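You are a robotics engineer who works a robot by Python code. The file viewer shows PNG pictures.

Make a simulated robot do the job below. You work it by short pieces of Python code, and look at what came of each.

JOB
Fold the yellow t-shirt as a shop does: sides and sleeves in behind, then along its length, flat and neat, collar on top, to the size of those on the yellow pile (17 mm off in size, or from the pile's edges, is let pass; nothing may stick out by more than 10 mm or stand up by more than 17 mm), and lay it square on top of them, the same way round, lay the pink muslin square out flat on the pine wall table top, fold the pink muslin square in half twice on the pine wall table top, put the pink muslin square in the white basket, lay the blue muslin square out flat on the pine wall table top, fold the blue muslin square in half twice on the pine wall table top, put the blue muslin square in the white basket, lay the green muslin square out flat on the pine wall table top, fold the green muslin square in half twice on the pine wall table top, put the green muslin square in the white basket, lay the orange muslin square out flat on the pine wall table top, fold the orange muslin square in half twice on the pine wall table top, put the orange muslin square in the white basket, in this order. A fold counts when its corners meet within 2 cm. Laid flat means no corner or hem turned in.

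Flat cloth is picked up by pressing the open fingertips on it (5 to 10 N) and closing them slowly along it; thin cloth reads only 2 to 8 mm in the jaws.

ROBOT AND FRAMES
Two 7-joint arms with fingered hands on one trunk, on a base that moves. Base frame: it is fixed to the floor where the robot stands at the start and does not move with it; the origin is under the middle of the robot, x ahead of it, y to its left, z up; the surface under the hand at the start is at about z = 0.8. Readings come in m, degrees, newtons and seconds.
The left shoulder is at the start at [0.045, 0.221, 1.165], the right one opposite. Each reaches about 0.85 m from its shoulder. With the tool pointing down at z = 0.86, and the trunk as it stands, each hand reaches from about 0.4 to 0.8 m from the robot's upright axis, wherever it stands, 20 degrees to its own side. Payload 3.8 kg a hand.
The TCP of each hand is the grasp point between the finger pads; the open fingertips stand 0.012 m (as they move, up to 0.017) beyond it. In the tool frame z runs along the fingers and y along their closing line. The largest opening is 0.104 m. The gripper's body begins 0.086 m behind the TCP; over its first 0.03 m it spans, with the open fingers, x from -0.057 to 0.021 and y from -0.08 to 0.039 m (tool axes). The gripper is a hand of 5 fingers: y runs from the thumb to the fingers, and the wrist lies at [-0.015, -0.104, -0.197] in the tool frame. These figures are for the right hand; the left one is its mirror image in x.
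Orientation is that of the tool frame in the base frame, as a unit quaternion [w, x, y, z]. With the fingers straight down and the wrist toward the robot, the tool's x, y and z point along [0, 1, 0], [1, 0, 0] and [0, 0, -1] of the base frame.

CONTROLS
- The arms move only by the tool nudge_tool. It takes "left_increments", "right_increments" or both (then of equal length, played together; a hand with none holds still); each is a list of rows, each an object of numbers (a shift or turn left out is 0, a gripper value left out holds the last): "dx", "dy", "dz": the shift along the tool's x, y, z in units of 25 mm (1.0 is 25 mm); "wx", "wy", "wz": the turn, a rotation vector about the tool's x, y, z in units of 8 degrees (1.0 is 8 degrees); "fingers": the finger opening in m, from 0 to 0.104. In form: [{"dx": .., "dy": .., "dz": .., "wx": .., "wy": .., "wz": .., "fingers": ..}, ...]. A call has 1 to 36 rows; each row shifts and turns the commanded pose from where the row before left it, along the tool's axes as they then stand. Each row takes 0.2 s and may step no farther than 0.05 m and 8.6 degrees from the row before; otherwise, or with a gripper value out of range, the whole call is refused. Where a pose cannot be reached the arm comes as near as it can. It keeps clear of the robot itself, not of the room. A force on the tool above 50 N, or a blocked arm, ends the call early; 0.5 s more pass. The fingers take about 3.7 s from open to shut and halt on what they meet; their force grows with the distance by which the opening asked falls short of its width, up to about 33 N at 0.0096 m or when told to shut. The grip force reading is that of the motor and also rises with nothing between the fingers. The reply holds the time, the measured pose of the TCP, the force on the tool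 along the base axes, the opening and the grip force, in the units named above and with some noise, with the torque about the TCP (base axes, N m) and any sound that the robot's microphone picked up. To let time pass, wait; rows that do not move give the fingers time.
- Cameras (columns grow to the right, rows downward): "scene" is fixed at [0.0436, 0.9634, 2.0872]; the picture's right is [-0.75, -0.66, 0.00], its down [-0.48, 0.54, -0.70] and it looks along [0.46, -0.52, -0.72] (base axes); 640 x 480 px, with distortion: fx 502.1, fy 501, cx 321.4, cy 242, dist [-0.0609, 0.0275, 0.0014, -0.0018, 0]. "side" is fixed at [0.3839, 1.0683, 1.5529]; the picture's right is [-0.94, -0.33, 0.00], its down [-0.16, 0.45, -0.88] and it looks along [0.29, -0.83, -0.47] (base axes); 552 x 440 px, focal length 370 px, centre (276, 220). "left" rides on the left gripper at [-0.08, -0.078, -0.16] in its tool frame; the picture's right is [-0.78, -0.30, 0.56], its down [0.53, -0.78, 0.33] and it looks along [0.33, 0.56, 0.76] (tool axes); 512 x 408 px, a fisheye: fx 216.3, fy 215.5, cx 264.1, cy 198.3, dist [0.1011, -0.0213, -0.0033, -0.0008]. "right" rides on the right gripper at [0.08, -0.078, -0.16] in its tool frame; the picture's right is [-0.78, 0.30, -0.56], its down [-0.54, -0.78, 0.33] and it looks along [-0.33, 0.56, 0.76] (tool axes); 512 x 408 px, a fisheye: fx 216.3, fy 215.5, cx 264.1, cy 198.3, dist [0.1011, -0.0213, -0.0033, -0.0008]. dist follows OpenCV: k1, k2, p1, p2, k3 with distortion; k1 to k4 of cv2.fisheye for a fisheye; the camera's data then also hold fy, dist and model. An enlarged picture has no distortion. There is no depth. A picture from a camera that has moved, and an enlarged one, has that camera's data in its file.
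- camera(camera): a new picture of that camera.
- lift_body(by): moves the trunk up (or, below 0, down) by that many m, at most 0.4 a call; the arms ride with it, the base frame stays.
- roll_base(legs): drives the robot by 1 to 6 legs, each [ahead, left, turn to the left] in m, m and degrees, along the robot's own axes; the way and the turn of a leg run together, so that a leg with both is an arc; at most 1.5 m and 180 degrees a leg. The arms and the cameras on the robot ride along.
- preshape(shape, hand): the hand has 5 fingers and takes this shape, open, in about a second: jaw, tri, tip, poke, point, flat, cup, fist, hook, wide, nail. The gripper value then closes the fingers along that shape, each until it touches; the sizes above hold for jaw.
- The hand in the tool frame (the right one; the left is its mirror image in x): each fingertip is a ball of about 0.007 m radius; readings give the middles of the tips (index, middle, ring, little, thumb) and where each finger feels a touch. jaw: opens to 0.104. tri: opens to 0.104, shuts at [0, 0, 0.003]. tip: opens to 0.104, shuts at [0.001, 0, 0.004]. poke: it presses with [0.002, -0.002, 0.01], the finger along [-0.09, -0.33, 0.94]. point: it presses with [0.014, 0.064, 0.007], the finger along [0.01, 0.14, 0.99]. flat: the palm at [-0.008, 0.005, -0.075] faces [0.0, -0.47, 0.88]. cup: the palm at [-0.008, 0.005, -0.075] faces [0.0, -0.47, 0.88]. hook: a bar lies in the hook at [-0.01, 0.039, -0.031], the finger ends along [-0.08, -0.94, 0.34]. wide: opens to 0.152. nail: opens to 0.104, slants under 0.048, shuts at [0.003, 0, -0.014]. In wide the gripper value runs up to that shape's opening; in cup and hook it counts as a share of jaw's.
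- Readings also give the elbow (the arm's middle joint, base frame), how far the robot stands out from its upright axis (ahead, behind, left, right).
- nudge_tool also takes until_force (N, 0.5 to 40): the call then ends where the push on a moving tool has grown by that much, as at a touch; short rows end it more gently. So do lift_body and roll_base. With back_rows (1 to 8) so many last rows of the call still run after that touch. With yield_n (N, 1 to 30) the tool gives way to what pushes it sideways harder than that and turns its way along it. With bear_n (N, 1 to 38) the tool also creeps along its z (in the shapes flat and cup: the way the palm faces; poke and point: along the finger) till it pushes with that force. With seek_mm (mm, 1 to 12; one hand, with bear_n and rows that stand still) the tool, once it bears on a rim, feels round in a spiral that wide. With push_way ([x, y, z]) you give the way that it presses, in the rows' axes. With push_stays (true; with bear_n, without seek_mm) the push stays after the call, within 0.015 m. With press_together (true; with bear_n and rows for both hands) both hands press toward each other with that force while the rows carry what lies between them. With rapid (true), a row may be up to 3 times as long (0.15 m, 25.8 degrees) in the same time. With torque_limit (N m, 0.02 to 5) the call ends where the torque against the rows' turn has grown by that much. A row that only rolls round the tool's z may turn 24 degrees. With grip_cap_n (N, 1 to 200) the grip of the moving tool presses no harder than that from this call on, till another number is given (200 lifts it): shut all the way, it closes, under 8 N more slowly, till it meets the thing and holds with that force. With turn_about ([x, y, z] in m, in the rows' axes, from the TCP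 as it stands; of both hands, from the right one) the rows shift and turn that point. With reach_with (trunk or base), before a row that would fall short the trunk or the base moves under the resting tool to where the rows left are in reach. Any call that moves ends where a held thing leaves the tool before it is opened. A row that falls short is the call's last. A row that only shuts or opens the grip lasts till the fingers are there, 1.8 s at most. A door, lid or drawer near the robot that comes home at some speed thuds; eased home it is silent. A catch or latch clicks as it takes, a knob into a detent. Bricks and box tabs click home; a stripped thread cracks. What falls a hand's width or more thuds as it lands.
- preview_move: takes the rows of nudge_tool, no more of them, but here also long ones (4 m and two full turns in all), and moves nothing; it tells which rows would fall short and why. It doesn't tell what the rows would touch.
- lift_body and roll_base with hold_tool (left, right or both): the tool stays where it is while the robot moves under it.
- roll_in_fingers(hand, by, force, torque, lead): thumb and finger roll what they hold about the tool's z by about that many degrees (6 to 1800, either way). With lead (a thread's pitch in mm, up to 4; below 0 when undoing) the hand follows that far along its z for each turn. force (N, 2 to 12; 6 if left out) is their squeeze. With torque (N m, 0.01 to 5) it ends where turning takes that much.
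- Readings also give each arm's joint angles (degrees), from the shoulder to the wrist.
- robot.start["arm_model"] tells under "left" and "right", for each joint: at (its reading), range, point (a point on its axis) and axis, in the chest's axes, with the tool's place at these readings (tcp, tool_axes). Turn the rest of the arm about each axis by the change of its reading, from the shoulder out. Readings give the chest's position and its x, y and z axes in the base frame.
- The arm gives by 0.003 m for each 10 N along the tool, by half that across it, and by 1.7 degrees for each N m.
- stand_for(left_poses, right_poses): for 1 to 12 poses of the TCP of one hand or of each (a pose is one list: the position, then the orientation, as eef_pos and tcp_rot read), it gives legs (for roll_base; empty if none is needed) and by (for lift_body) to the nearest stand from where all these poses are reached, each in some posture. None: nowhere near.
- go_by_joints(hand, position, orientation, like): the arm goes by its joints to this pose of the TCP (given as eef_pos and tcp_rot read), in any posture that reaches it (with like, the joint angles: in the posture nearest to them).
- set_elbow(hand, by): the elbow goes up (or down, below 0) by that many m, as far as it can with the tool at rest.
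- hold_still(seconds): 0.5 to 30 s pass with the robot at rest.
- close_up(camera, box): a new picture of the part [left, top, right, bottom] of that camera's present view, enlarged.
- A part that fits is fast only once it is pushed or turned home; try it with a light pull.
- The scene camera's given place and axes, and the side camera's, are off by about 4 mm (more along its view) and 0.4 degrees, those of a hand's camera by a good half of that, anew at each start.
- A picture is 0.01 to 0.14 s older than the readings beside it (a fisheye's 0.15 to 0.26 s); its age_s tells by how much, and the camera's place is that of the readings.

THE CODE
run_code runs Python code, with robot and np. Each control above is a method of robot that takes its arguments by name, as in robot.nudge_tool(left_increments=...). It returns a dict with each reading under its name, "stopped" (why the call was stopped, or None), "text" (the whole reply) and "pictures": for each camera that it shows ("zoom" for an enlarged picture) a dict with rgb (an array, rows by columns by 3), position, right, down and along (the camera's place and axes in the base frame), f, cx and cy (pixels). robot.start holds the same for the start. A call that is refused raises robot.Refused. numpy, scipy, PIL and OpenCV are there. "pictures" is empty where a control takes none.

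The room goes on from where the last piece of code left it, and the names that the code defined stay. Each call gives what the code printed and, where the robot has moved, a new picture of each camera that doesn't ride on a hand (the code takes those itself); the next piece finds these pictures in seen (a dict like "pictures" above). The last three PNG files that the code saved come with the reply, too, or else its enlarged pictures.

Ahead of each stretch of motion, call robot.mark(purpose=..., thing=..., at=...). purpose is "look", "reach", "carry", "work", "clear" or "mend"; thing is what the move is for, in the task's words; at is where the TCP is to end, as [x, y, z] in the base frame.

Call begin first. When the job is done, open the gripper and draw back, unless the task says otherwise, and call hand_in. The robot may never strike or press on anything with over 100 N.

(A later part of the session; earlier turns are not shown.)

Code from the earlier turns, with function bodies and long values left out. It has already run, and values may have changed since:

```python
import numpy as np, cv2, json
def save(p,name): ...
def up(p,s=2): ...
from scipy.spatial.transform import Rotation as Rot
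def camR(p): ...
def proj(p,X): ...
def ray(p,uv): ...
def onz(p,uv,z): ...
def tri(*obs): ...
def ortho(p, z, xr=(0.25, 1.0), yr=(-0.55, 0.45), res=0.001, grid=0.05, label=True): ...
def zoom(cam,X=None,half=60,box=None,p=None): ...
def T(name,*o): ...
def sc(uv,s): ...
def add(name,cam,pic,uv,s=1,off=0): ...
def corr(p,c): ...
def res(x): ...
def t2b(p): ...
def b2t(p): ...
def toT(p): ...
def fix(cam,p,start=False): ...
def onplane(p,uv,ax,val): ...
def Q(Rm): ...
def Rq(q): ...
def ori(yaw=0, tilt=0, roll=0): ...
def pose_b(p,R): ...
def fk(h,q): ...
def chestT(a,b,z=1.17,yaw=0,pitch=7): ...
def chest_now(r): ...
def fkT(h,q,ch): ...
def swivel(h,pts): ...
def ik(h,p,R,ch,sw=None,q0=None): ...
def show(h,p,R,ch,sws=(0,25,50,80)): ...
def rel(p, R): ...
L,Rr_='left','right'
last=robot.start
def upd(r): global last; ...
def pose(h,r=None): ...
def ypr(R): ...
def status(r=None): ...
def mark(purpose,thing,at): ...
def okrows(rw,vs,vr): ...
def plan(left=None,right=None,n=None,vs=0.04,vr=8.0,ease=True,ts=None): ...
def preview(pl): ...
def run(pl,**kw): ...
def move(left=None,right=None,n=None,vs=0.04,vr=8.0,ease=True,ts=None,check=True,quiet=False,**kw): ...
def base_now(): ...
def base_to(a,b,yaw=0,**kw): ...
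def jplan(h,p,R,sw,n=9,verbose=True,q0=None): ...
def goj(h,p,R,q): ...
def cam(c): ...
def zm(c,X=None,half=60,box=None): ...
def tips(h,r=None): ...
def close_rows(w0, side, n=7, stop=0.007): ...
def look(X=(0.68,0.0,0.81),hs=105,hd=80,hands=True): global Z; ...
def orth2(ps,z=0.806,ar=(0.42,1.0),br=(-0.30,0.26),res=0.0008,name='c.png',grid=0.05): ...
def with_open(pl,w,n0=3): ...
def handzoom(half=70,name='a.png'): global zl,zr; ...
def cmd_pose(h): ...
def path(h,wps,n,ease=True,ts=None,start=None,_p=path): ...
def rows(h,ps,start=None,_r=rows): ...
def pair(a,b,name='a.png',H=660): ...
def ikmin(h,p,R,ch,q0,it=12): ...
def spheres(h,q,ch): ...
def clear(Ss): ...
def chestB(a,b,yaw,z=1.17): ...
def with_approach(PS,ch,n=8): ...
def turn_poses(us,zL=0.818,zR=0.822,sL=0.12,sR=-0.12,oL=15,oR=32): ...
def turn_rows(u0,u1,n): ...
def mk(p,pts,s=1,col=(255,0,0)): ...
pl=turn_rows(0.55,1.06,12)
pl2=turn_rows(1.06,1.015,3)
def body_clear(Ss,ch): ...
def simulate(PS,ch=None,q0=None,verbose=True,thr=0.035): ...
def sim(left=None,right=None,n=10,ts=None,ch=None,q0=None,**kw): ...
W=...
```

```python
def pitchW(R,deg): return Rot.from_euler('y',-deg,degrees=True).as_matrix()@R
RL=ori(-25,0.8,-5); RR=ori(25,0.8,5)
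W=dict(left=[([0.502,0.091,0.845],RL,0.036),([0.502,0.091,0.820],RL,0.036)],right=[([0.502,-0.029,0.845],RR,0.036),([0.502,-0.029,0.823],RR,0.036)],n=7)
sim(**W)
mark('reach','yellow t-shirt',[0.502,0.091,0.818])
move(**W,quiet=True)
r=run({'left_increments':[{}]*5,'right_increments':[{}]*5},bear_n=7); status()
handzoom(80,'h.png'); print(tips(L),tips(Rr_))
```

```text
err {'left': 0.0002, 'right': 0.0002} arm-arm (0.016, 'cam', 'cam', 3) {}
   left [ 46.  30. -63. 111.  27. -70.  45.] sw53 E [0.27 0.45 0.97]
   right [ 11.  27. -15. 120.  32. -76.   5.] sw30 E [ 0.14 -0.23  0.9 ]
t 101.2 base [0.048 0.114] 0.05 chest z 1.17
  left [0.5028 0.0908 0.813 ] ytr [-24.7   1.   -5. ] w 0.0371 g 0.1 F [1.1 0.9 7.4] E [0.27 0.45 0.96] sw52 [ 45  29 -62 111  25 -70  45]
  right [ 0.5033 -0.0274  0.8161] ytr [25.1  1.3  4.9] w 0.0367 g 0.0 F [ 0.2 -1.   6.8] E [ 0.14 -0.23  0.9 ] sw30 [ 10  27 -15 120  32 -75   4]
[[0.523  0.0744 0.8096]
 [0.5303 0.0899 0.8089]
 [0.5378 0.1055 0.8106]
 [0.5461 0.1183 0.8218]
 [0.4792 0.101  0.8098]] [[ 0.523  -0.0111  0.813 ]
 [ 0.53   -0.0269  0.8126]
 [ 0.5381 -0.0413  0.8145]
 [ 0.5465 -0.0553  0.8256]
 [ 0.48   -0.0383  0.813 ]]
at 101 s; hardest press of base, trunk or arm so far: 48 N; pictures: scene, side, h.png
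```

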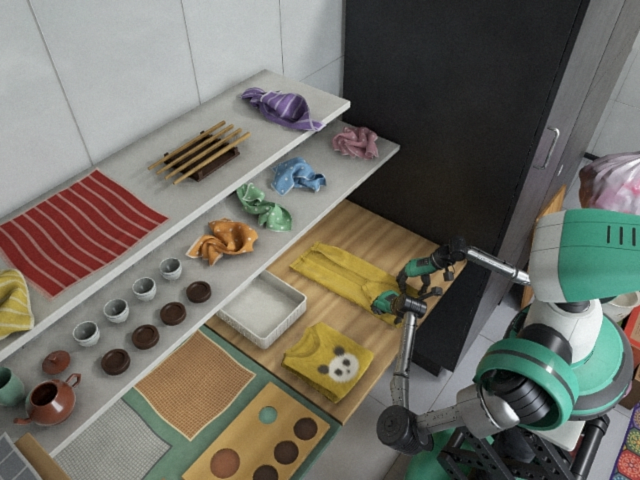

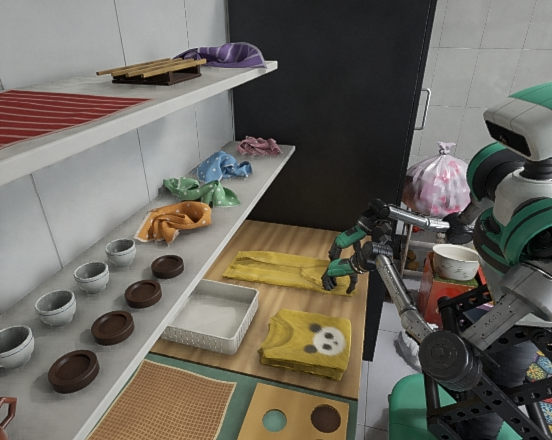

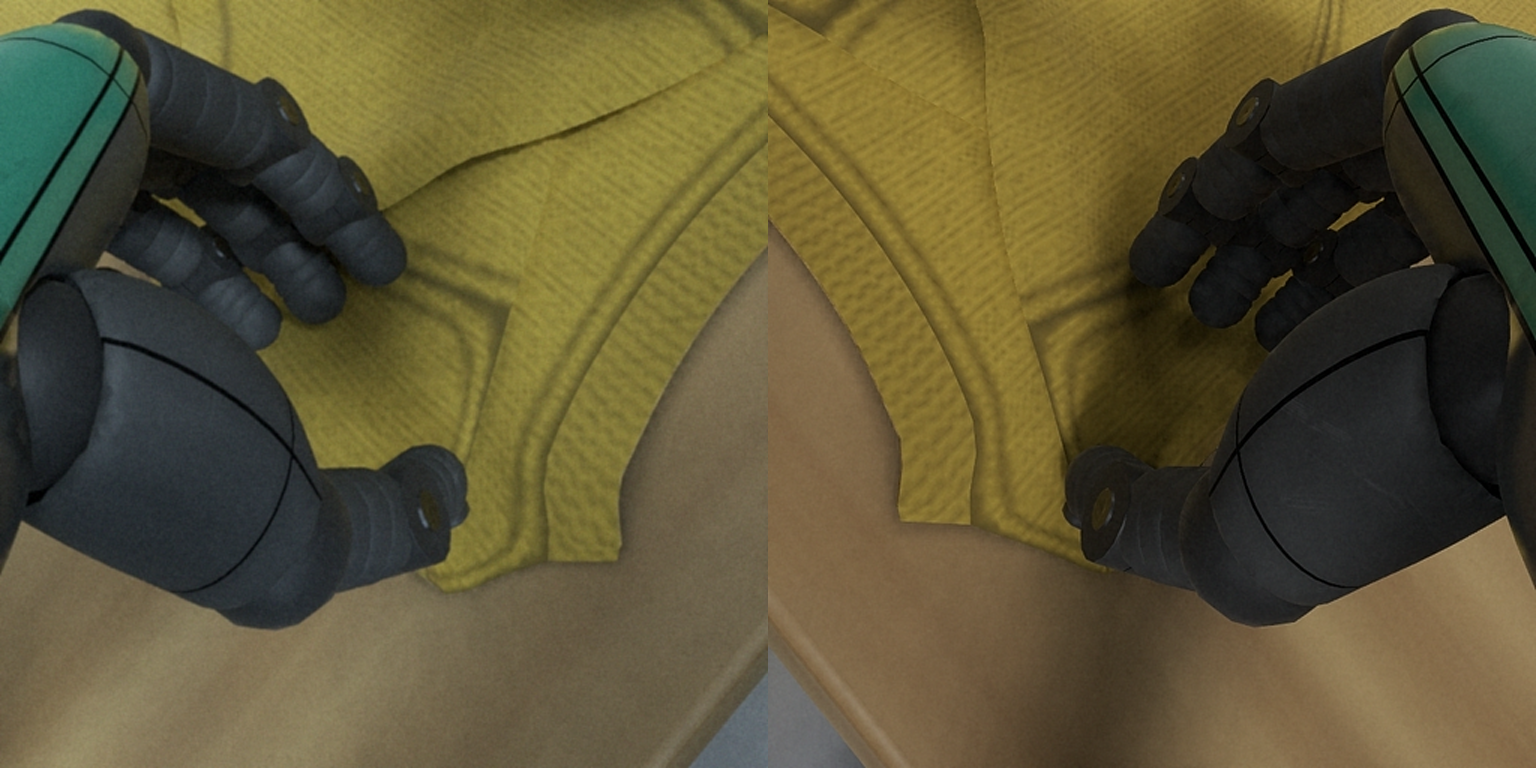

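```python
mark('work','yellow t-shirt',[0.565,0.088,0.905])
r=run({'left_increments':close_rows(0.036,0.9),'right_increments':close_rows(0.036,0.9)},bear_n=6,grip_cap_n=16); status()
handzoom(80,'h.png')
```

```text
t 103.7 base [0.048 0.114] 0.05 chest z 1.17
  left [0.5144 0.0844 0.8124] ytr [-24.8   0.9  -5.1] w 0.0095 g 15.8 F [-0.5 -0.1  7. ] E [0.27 0.44 0.96] sw52 [ 46  27 -62 108  26 -69  44]
  right [ 0.5146 -0.0212  0.815 ] ytr [25.1  1.3  4.9] w 0.0101 g 16.0 F [ 0.5 -0.6  6.5] E [ 0.15 -0.23  0.9 ] sw29 [ 13  26 -16 117  31 -75   4]
at 104 s; hardest press of base, trunk or arm so far: 48 N; pictures: scene, side, h.png
```

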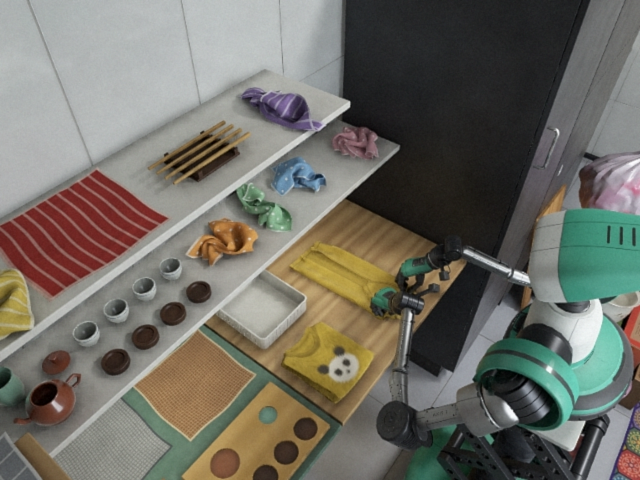

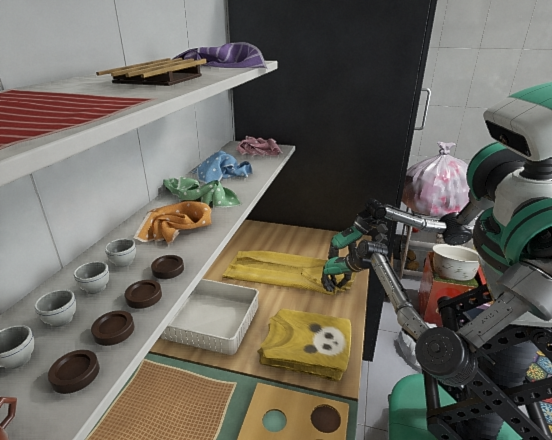

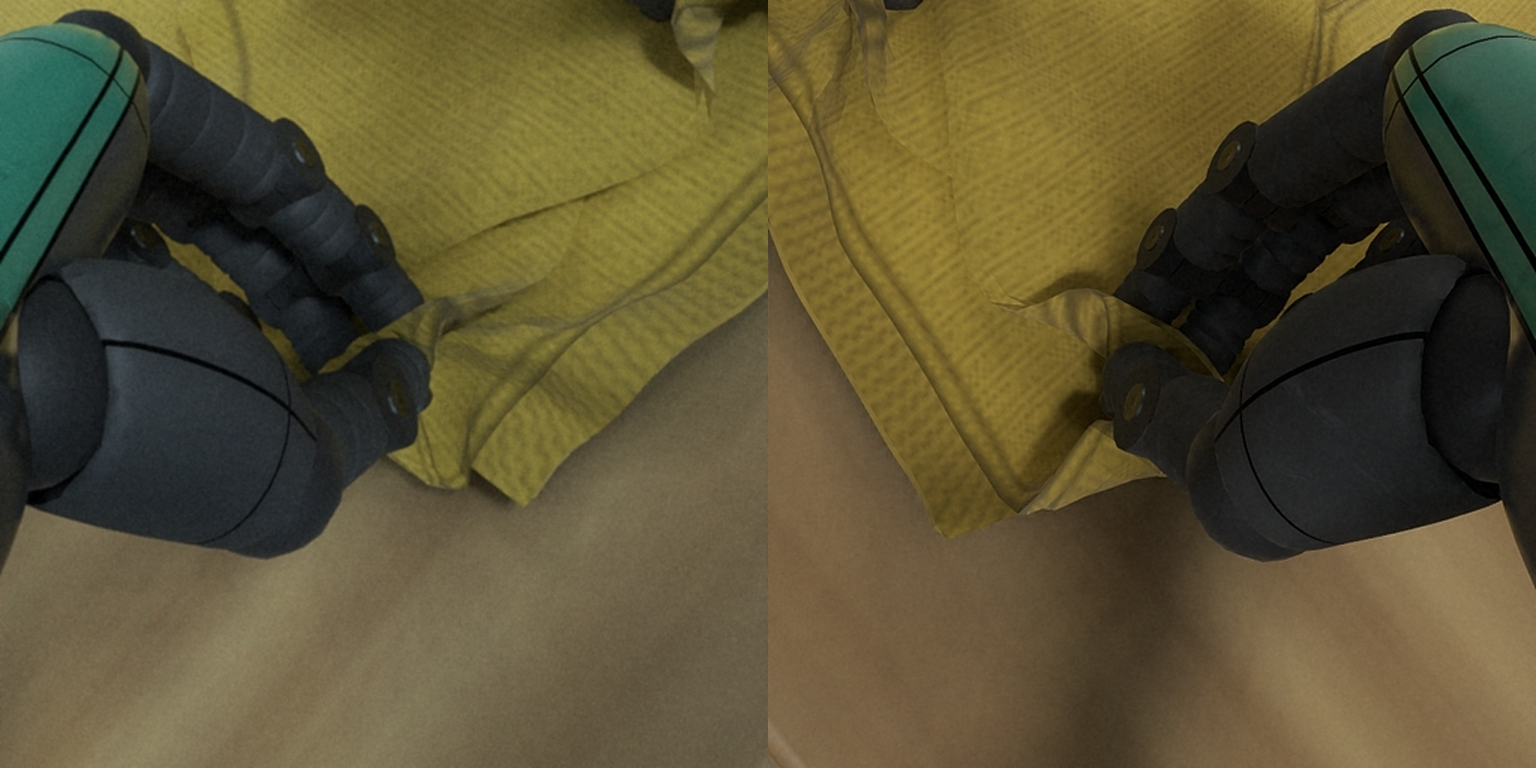

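```python
move(left=[([0.524,0.086,0.862],RL)],right=[([0.524,-0.022,0.865],RR)],n=5)
look(X=(0.56,0.03,0.83),hs=70,hd=55)
```

```text
t 105.8 base [0.048 0.114] 0.05 chest z 1.17
  left [0.5242 0.0867 0.8621] ytr [-25.2   0.5  -5.1] w 0.0077 g 15.9 F [ 0.1 -0.3 -0.5] E [0.29 0.44 0.98] sw52 [ 50  27 -59 110  31 -75  42]
  right [ 0.5249 -0.023   0.866 ] ytr [24.9  0.4  4.9] w 0.0077 g 16.1 F [-0.1  0.   0.1] E [ 0.18 -0.23  0.91] sw29 [ 20  26 -16 119  34 -84   6]
at 106 s; hardest press of base, trunk or arm so far: 48 N; pictures: scene, side, a.png, b.png
```

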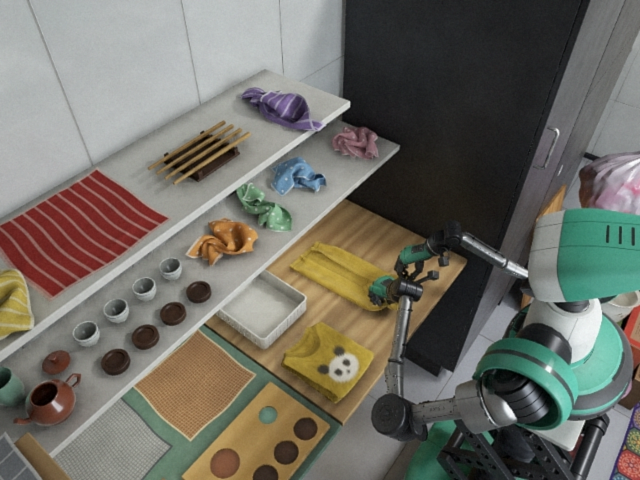

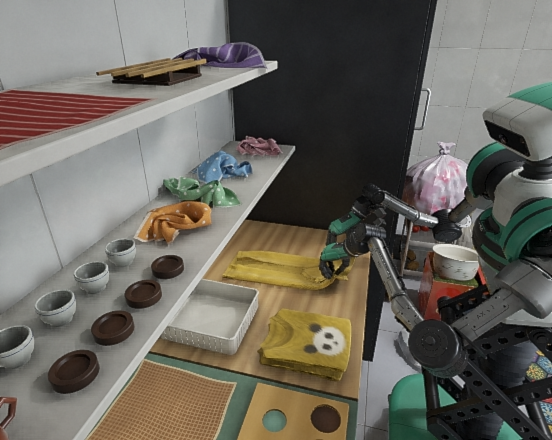

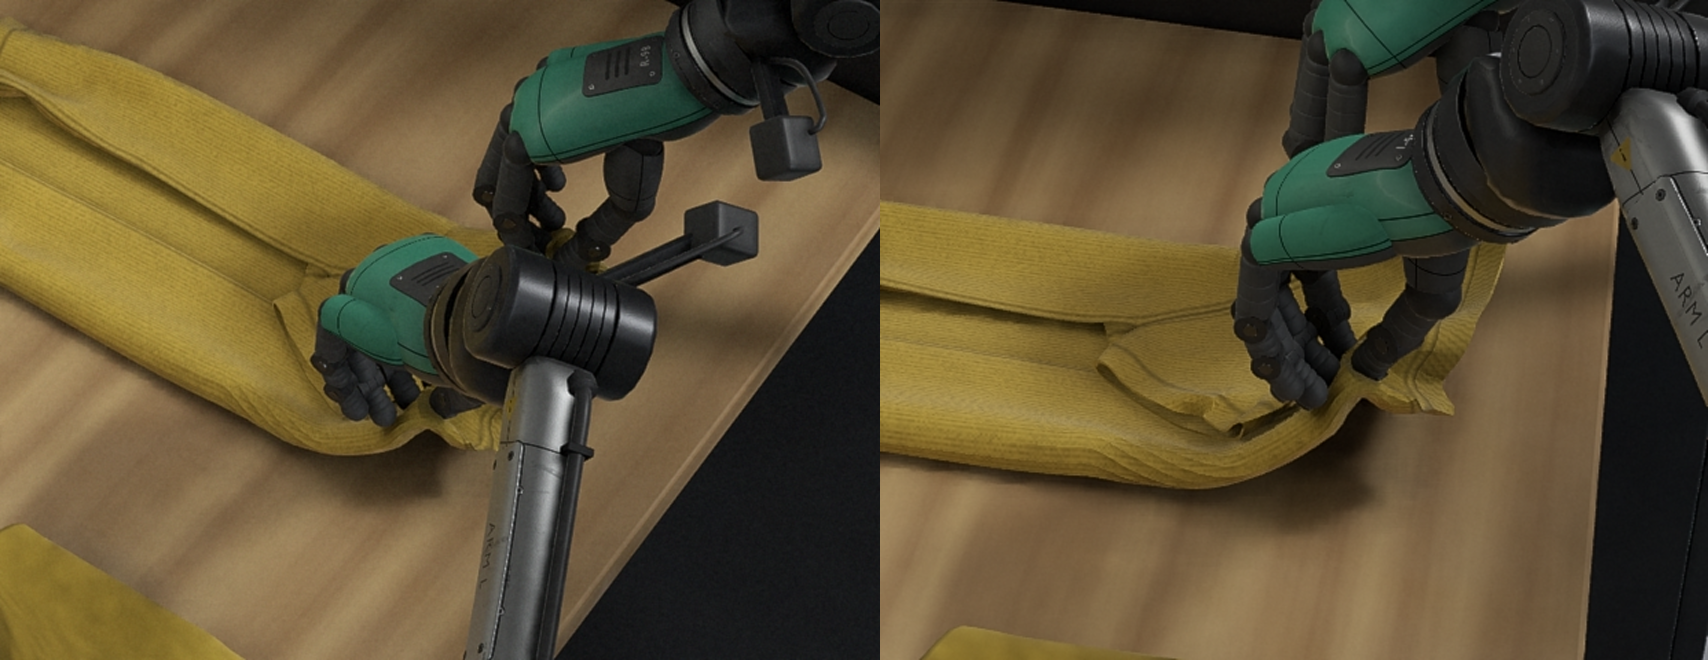

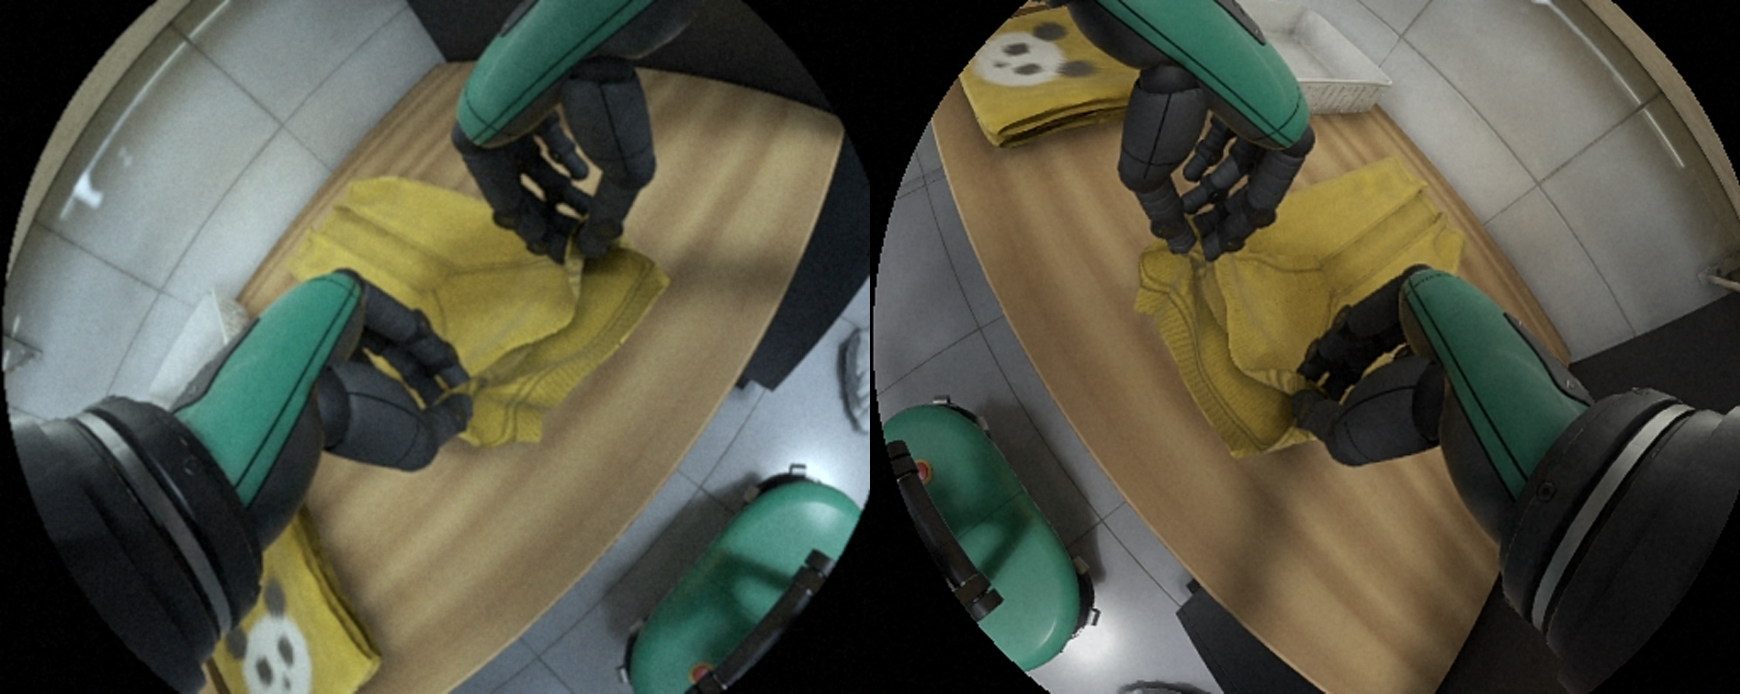

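```python
W=dict(left=[([0.585,0.088,0.912],pitchW(RL,-4)),([0.68,0.090,0.925],pitchW(RL,-8))],right=[([0.585,-0.021,0.915],pitchW(RR,-4)),([0.68,-0.019,0.928],pitchW(RR,-8))],n=8)
e,aa,w,q=sim(**W)
mark('work','yellow t-shirt',[0.82,0.092,0.84])
move(**W,quiet=True)
base_to(0.175,0.15,0,hold_tool='both')
look(X=(0.72,0.03,0.84),hs=90,hd=70)
```

```text
err {'left': 0, 'right': 0} arm-arm (0.007, 'cam', 'cam', 3) {}
   left [ 72.   9. -52.  63.  50. -74.  18.] sw49 E [0.36 0.35 1.06]
   right [ 57.  14. -21.  73.  39. -88.  -3.] sw25 E [ 0.33 -0.17  1.  ]
t 111.5 base [0.175 0.149] -0.35 chest z 1.17
  left [0.6787 0.0878 0.9252] ytr [-24.2  -6.4  -8.1] w 0.0073 g 15.3 F [ 0.1 -0.3 -0.2] E [0.46 0.43 1.01] sw50 [ 62  16 -55  97  43 -85  39]
  right [ 0.6781 -0.0212  0.9266] ytr [24.2 -6.6  8.5] w 0.0073 g 15.9 F [-0.2 -0.2  0.1] E [ 0.37 -0.19  0.95] sw28 [ 35  25 -13 109  44 -98   6]
at 112 s; hardest press of base, trunk or arm so far: 48 N; pictures: scene, side, a.png, b.png
```

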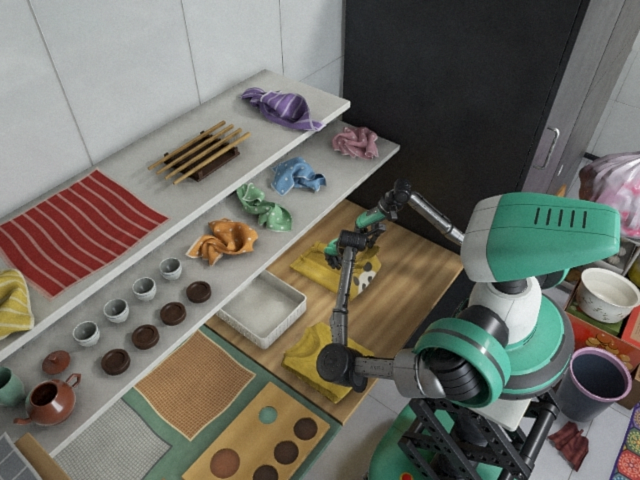

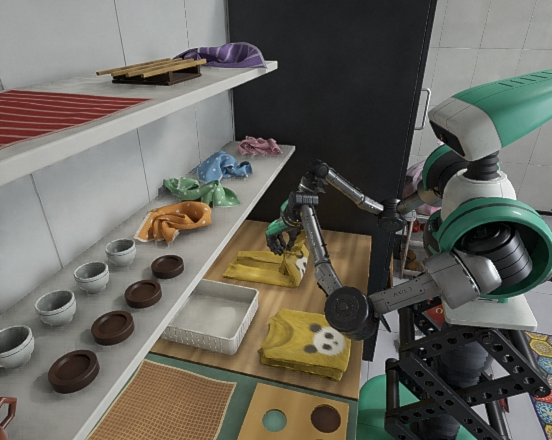

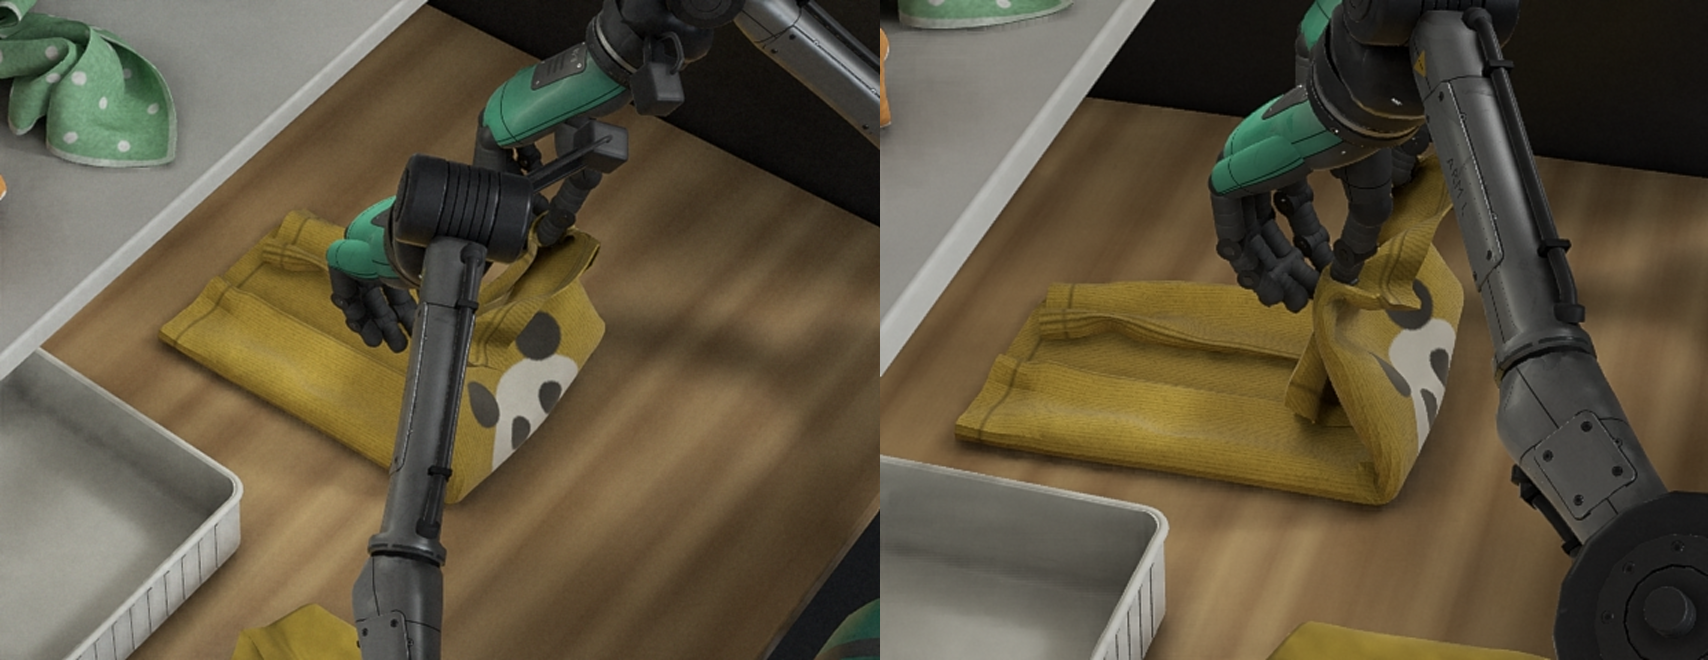

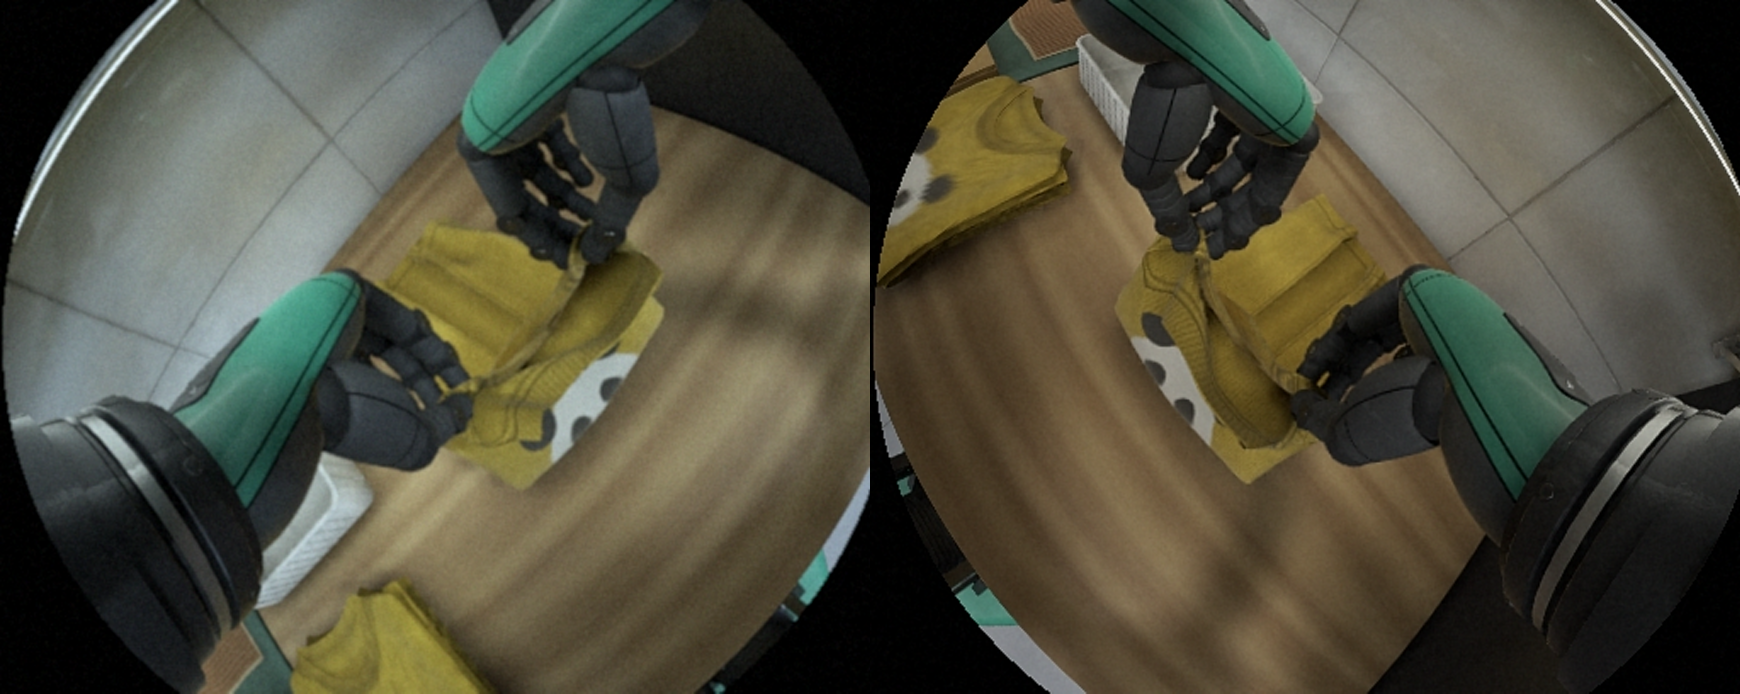

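```python
W=dict(left=[([0.745,0.091,0.885],pitchW(RL,-6)),([0.79,0.092,0.856],pitchW(RL,-5)),([0.822,0.093,0.838],pitchW(RL,-6))],
       right=[([0.745,-0.018,0.888],pitchW(RR,-6)),([0.79,-0.017,0.859],pitchW(RR,-5)),([0.822,-0.016,0.841],pitchW(RR,-6))],n=9)
e,aa,w,q=sim(**W)
if min(w[(h,'shelf')][0] for h in(L,Rr_))>0.004:
    move(**W)
    look(X=(0.77,0.03,0.82),hs=80,hd=60); orth2([Z['scene'],Z['left'],Z['right']],z=0.822,ar=(0.62,0.95),br=(-0.12,0.2),res=0.0006,grid=0.02)
```

```text
err {'left': 0.0001, 'right': 0} arm-arm (0.008, 'cam', 'cam', 8) {('left', 'shelf'): (0.01, 'wrist', 5), ('right', 'fridge'): (0.03, 'elbow', 0), ('right', 'shelf'): (0.008, 'wrist', 5)}
   left [ 69.   1. -55.  48.  46. -60.  15.] sw48 E [0.48 0.35 1.04]
   right [ 52.  15. -20.  65.  39. -75. -11.] sw25 E [ 0.44 -0.14  0.98]
t 114.3 base [0.174 0.149] -0.35 chest z 1.17
  left [0.8216 0.0933 0.8379] ytr [-24.5  -4.7  -7.7] w 0.0073 g 15.8 F [-0.3 -0.2 -0.1] E [0.48 0.35 1.04] sw47 [ 68   1 -54  48  45 -60  15]
  right [ 0.8216 -0.0157  0.8408] ytr [24.4 -4.8  7.7] w 0.0073 g 16.0 F [-0.3 -0.2  0.5] E [ 0.44 -0.14  0.98] sw25 [ 52  15 -20  64  40 -75 -11]
at 114 s; hardest press of base, trunk or arm so far: 48 N; pictures: scene, side, a.png, b.png, c.png
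```

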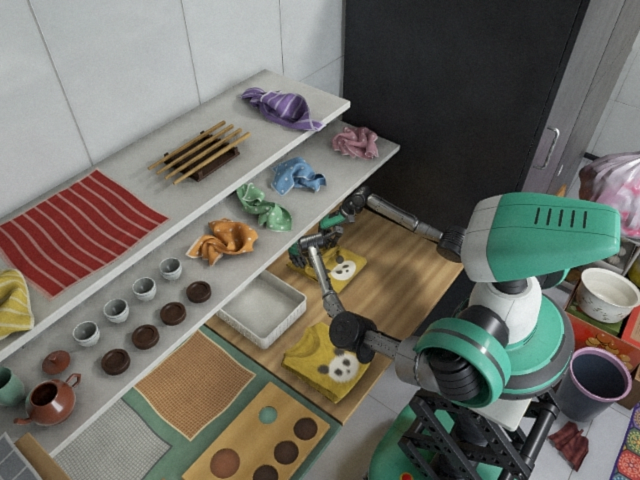

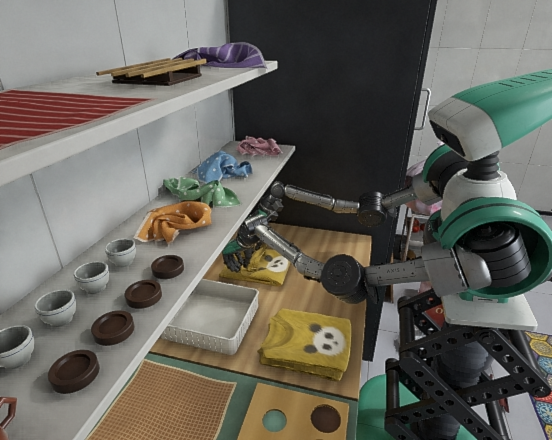

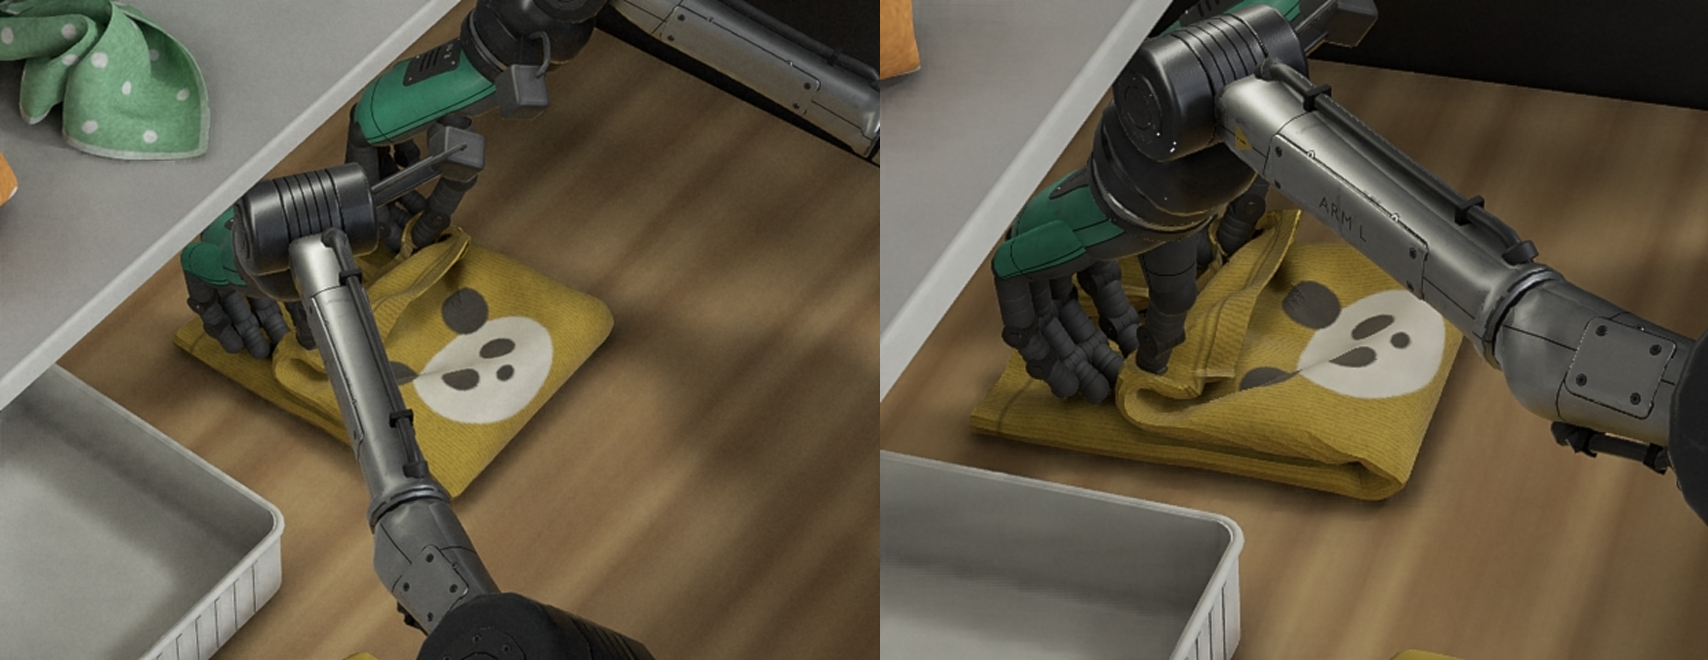

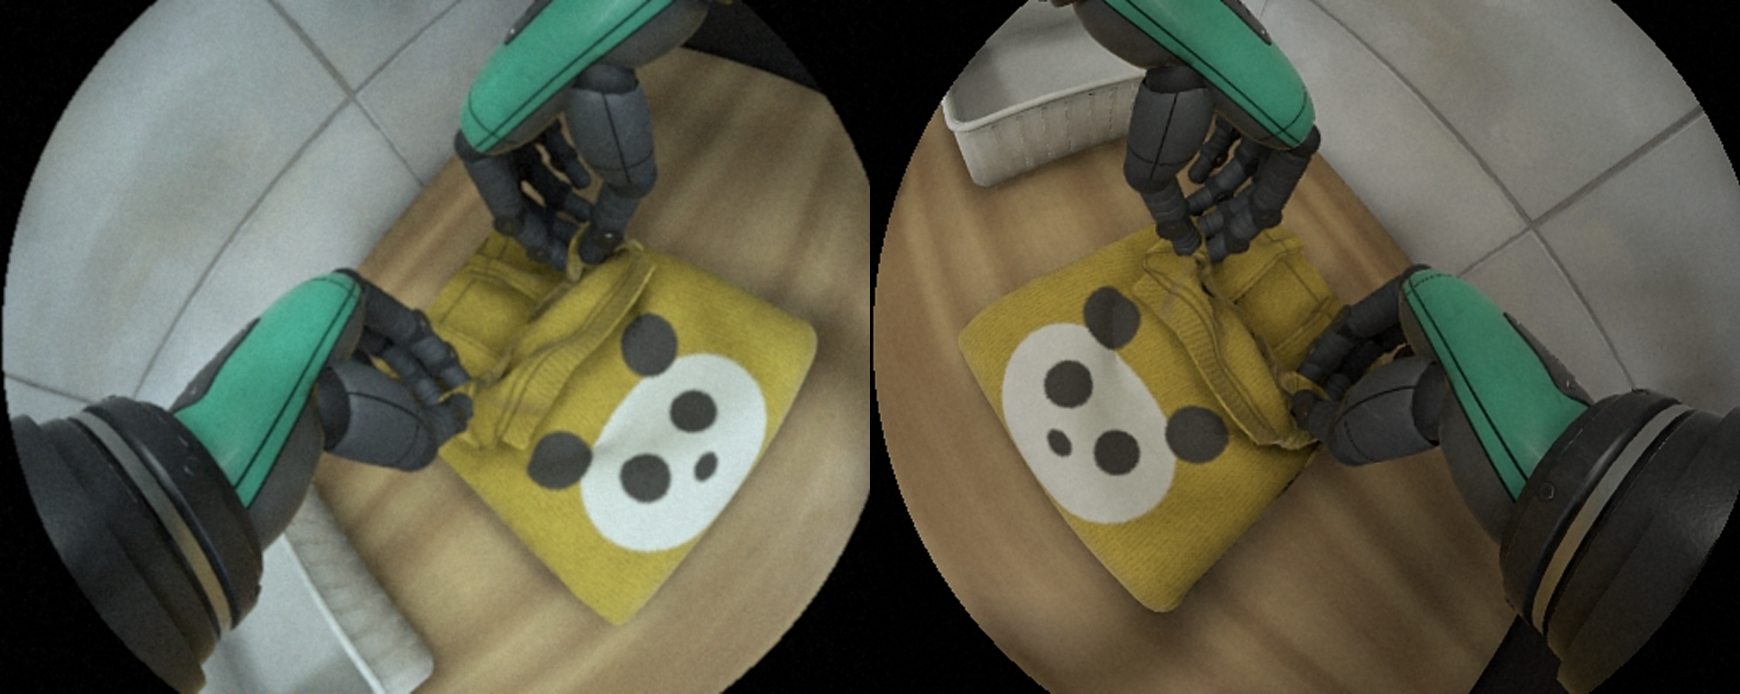

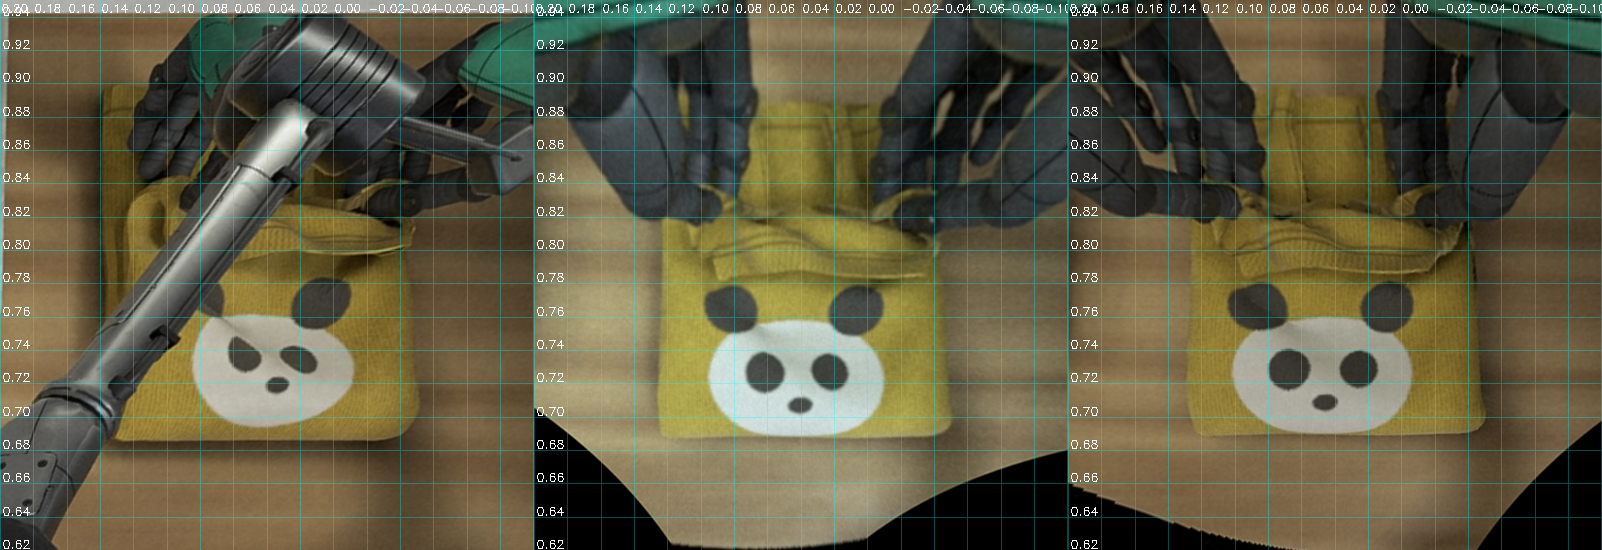

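```python
zd=zm('side',[0.76,0.06,0.825],40); zs=zm('scene',[0.75,0.04,0.825],52); pair(zs,zd,'a.png',720)
s=1.7
def inZ(c,uv):
    if c=='scene': return (Z[c],sc(uv,660/480))
    if c=='side': return (Z[c],sc((uv[0]-880,uv[1]),660/440))
    if c=='left': return (Z[c],sc(uv,1.7))
    if c=='right': return (Z[c],sc((uv[0]-870,uv[1]),1.7))
def TZ(name,**kw): return T(name,*[inZ(c,uv) for c,uv in kw.items()])
TZ('nose',scene=(505,372),side=(1401,340),left=(706,466),right=(1058,442))
TZ('eyeR',scene=(497,348),side=(1374,326),left=(693,411),right=(1117,452))
TZ('eyeL',scene=(461,378),side=(1355,358),left=(645,478),right=(1068,384))
TZ('earR',scene=(465,311),side=(1310,304),left=(649,344),right=(1196,435))
TZ('hemL',scene=(173,342),side=(971,424))
TZ('foldL',scene=(458,497),side=(1402,492),left=(620,625),right=(959,342))
```

```text
nose [0.711  0.0436 0.8367] [array([1.8, 0.3]), array([ 1.3, -0.8]), array([-2.8,  0.1]), array([ 0.3, -0.2])]
eyeR [0.7295 0.0253 0.8292] [array([1.9, 0.4]), array([ 1.2, -0.6]), array([-2.7, -0.5]), array([-0.2, -0.4])]
eyeL [0.7292 0.0633 0.836 ] [array([2. , 0.6]), array([ 0.8, -0.6]), array([-2.6, -0.5]), array([ 0.1, -0.2])]
earR [0.7659 0.0086 0.8242] [array([1.6, 0. ]), array([3. , 0.2]), array([-3.1, -0.5]), array([ 0.5, -0.7])]
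hemL [0.9016 0.1316 0.8119] [array([0., 0.]), array([0.3, 0.1])]
foldL [0.6881 0.1253 0.8127] [array([-0.5,  2.4]), array([ 3.4, -3. ]), array([-1.7, -1.5]), array([ 0.3, -0.5])]
at 114 s; hardest press of base, trunk or arm so far: 48 N; pictures: a.png
```

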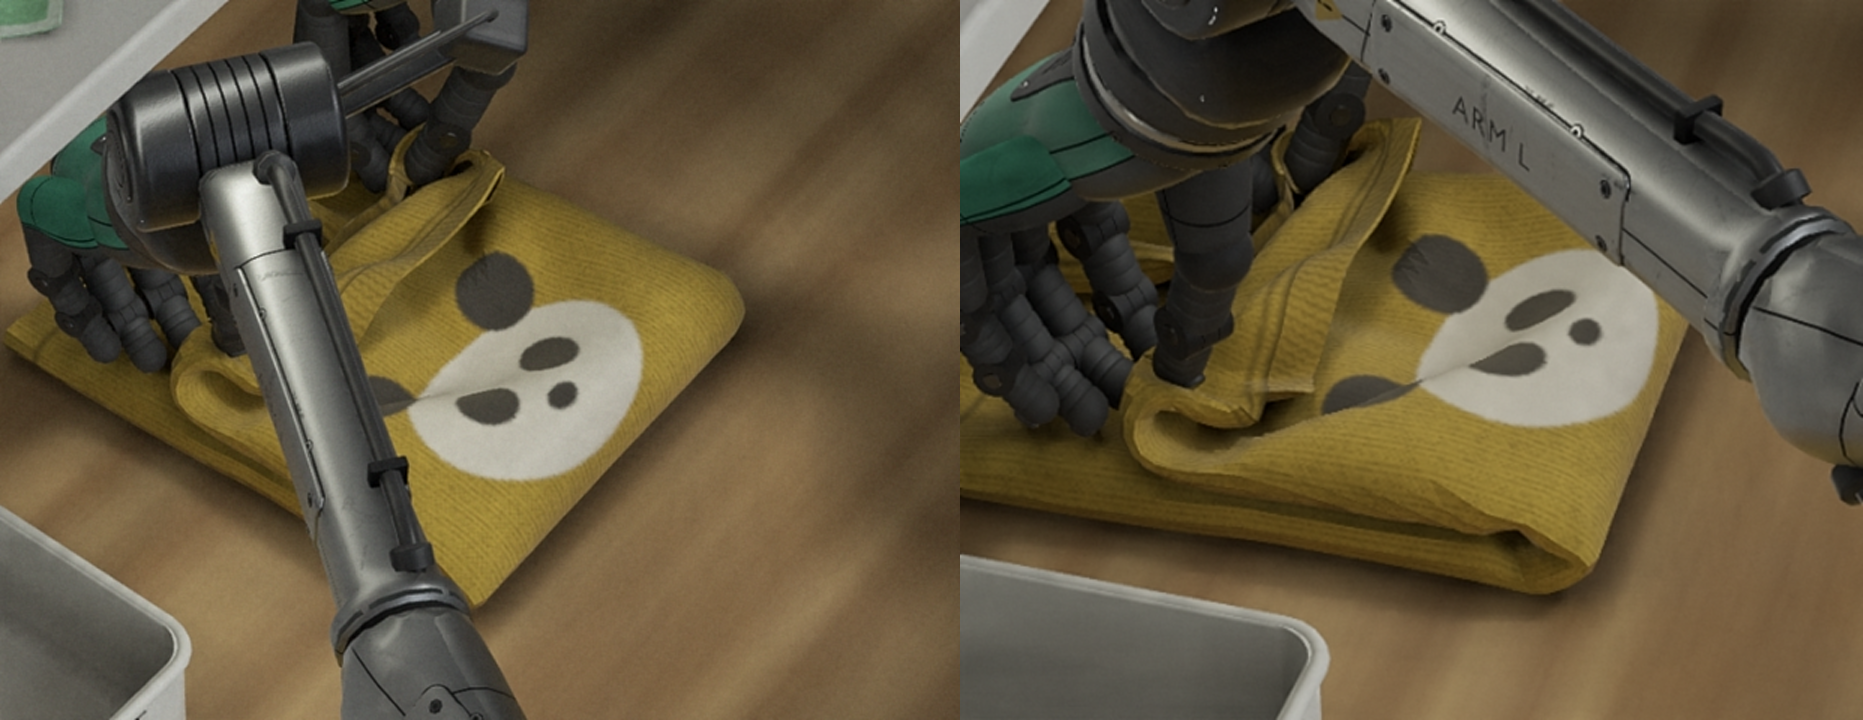

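```python
move(left=[([0.831,0.094,0.836],pitchW(RL,-6))],right=[([0.831,-0.015,0.839],pitchW(RR,-6))],n=3,quiet=True)
mark('clear','yellow t-shirt',[0.745,0.093,0.875])
W=dict(left=[([0.838,0.094,0.848],pitchW(RL,0)),([0.822,0.094,0.868],pitchW(RL,8)),([0.745,0.094,0.880],pitchW(RL,8))],
       right=[([0.838,-0.015,0.851],pitchW(RR,0)),([0.822,-0.015,0.871],pitchW(RR,8)),([0.745,-0.015,0.883],pitchW(RR,8))],n=9)
e,aa,w,q=sim(**W)
if min(w[(h,'shelf')][0] for h in(L,Rr_))>0.003:
    pl=with_open(plan(**W),0.02,4); print(preview(pl)); run(pl); status()
    look(X=(0.79,0.03,0.82),hs=60,hd=45); orth2([Z['scene'],Z['left'],Z['right']],z=0.826,ar=(0.62,0.95),br=(-0.12,0.2),res=0.0006,grid=0.02)
```

```text
err {'left': 0, 'right': 0} arm-arm (0.008, 'cam', 'cam', 8) {('left', 'shelf'): (0.018, 'wrist', 2), ('right', 'fridge'): (0.033, 'elbow', 8), ('right', 'shelf'): (0.015, 'wrist', 2)}
   left [ 57.  17. -58.  92.  27. -66.  36.] sw50 E [0.45 0.43 0.99]
   right [ 30.  24. -15. 104.  36. -73.  -3.] sw29 E [ 0.35 -0.19  0.93]
every row is in reach
t 119.2 base [0.174 0.149] -0.35 chest z 1.17
  left [0.7457 0.0942 0.8803] ytr [-25.2   7.9  -1.3] w 0.0196 g 0.0 F [-0.2  0.   0.1] E [0.45 0.43 1.  ] sw51 [ 57  17 -59  92  27 -67  36]
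  right [ 0.7446 -0.0145  0.883 ] ytr [25.1  8.2  1.6] w 0.0217 g 0.1 F [-0.  -0.3  0.3] E [ 0.35 -0.19  0.93] sw29 [ 30  24 -15 104  36 -73  -2]
at 119 s; hardest press of base, trunk or arm so far: 48 N; pictures: scene, side, a.png, b.png, c.png
```

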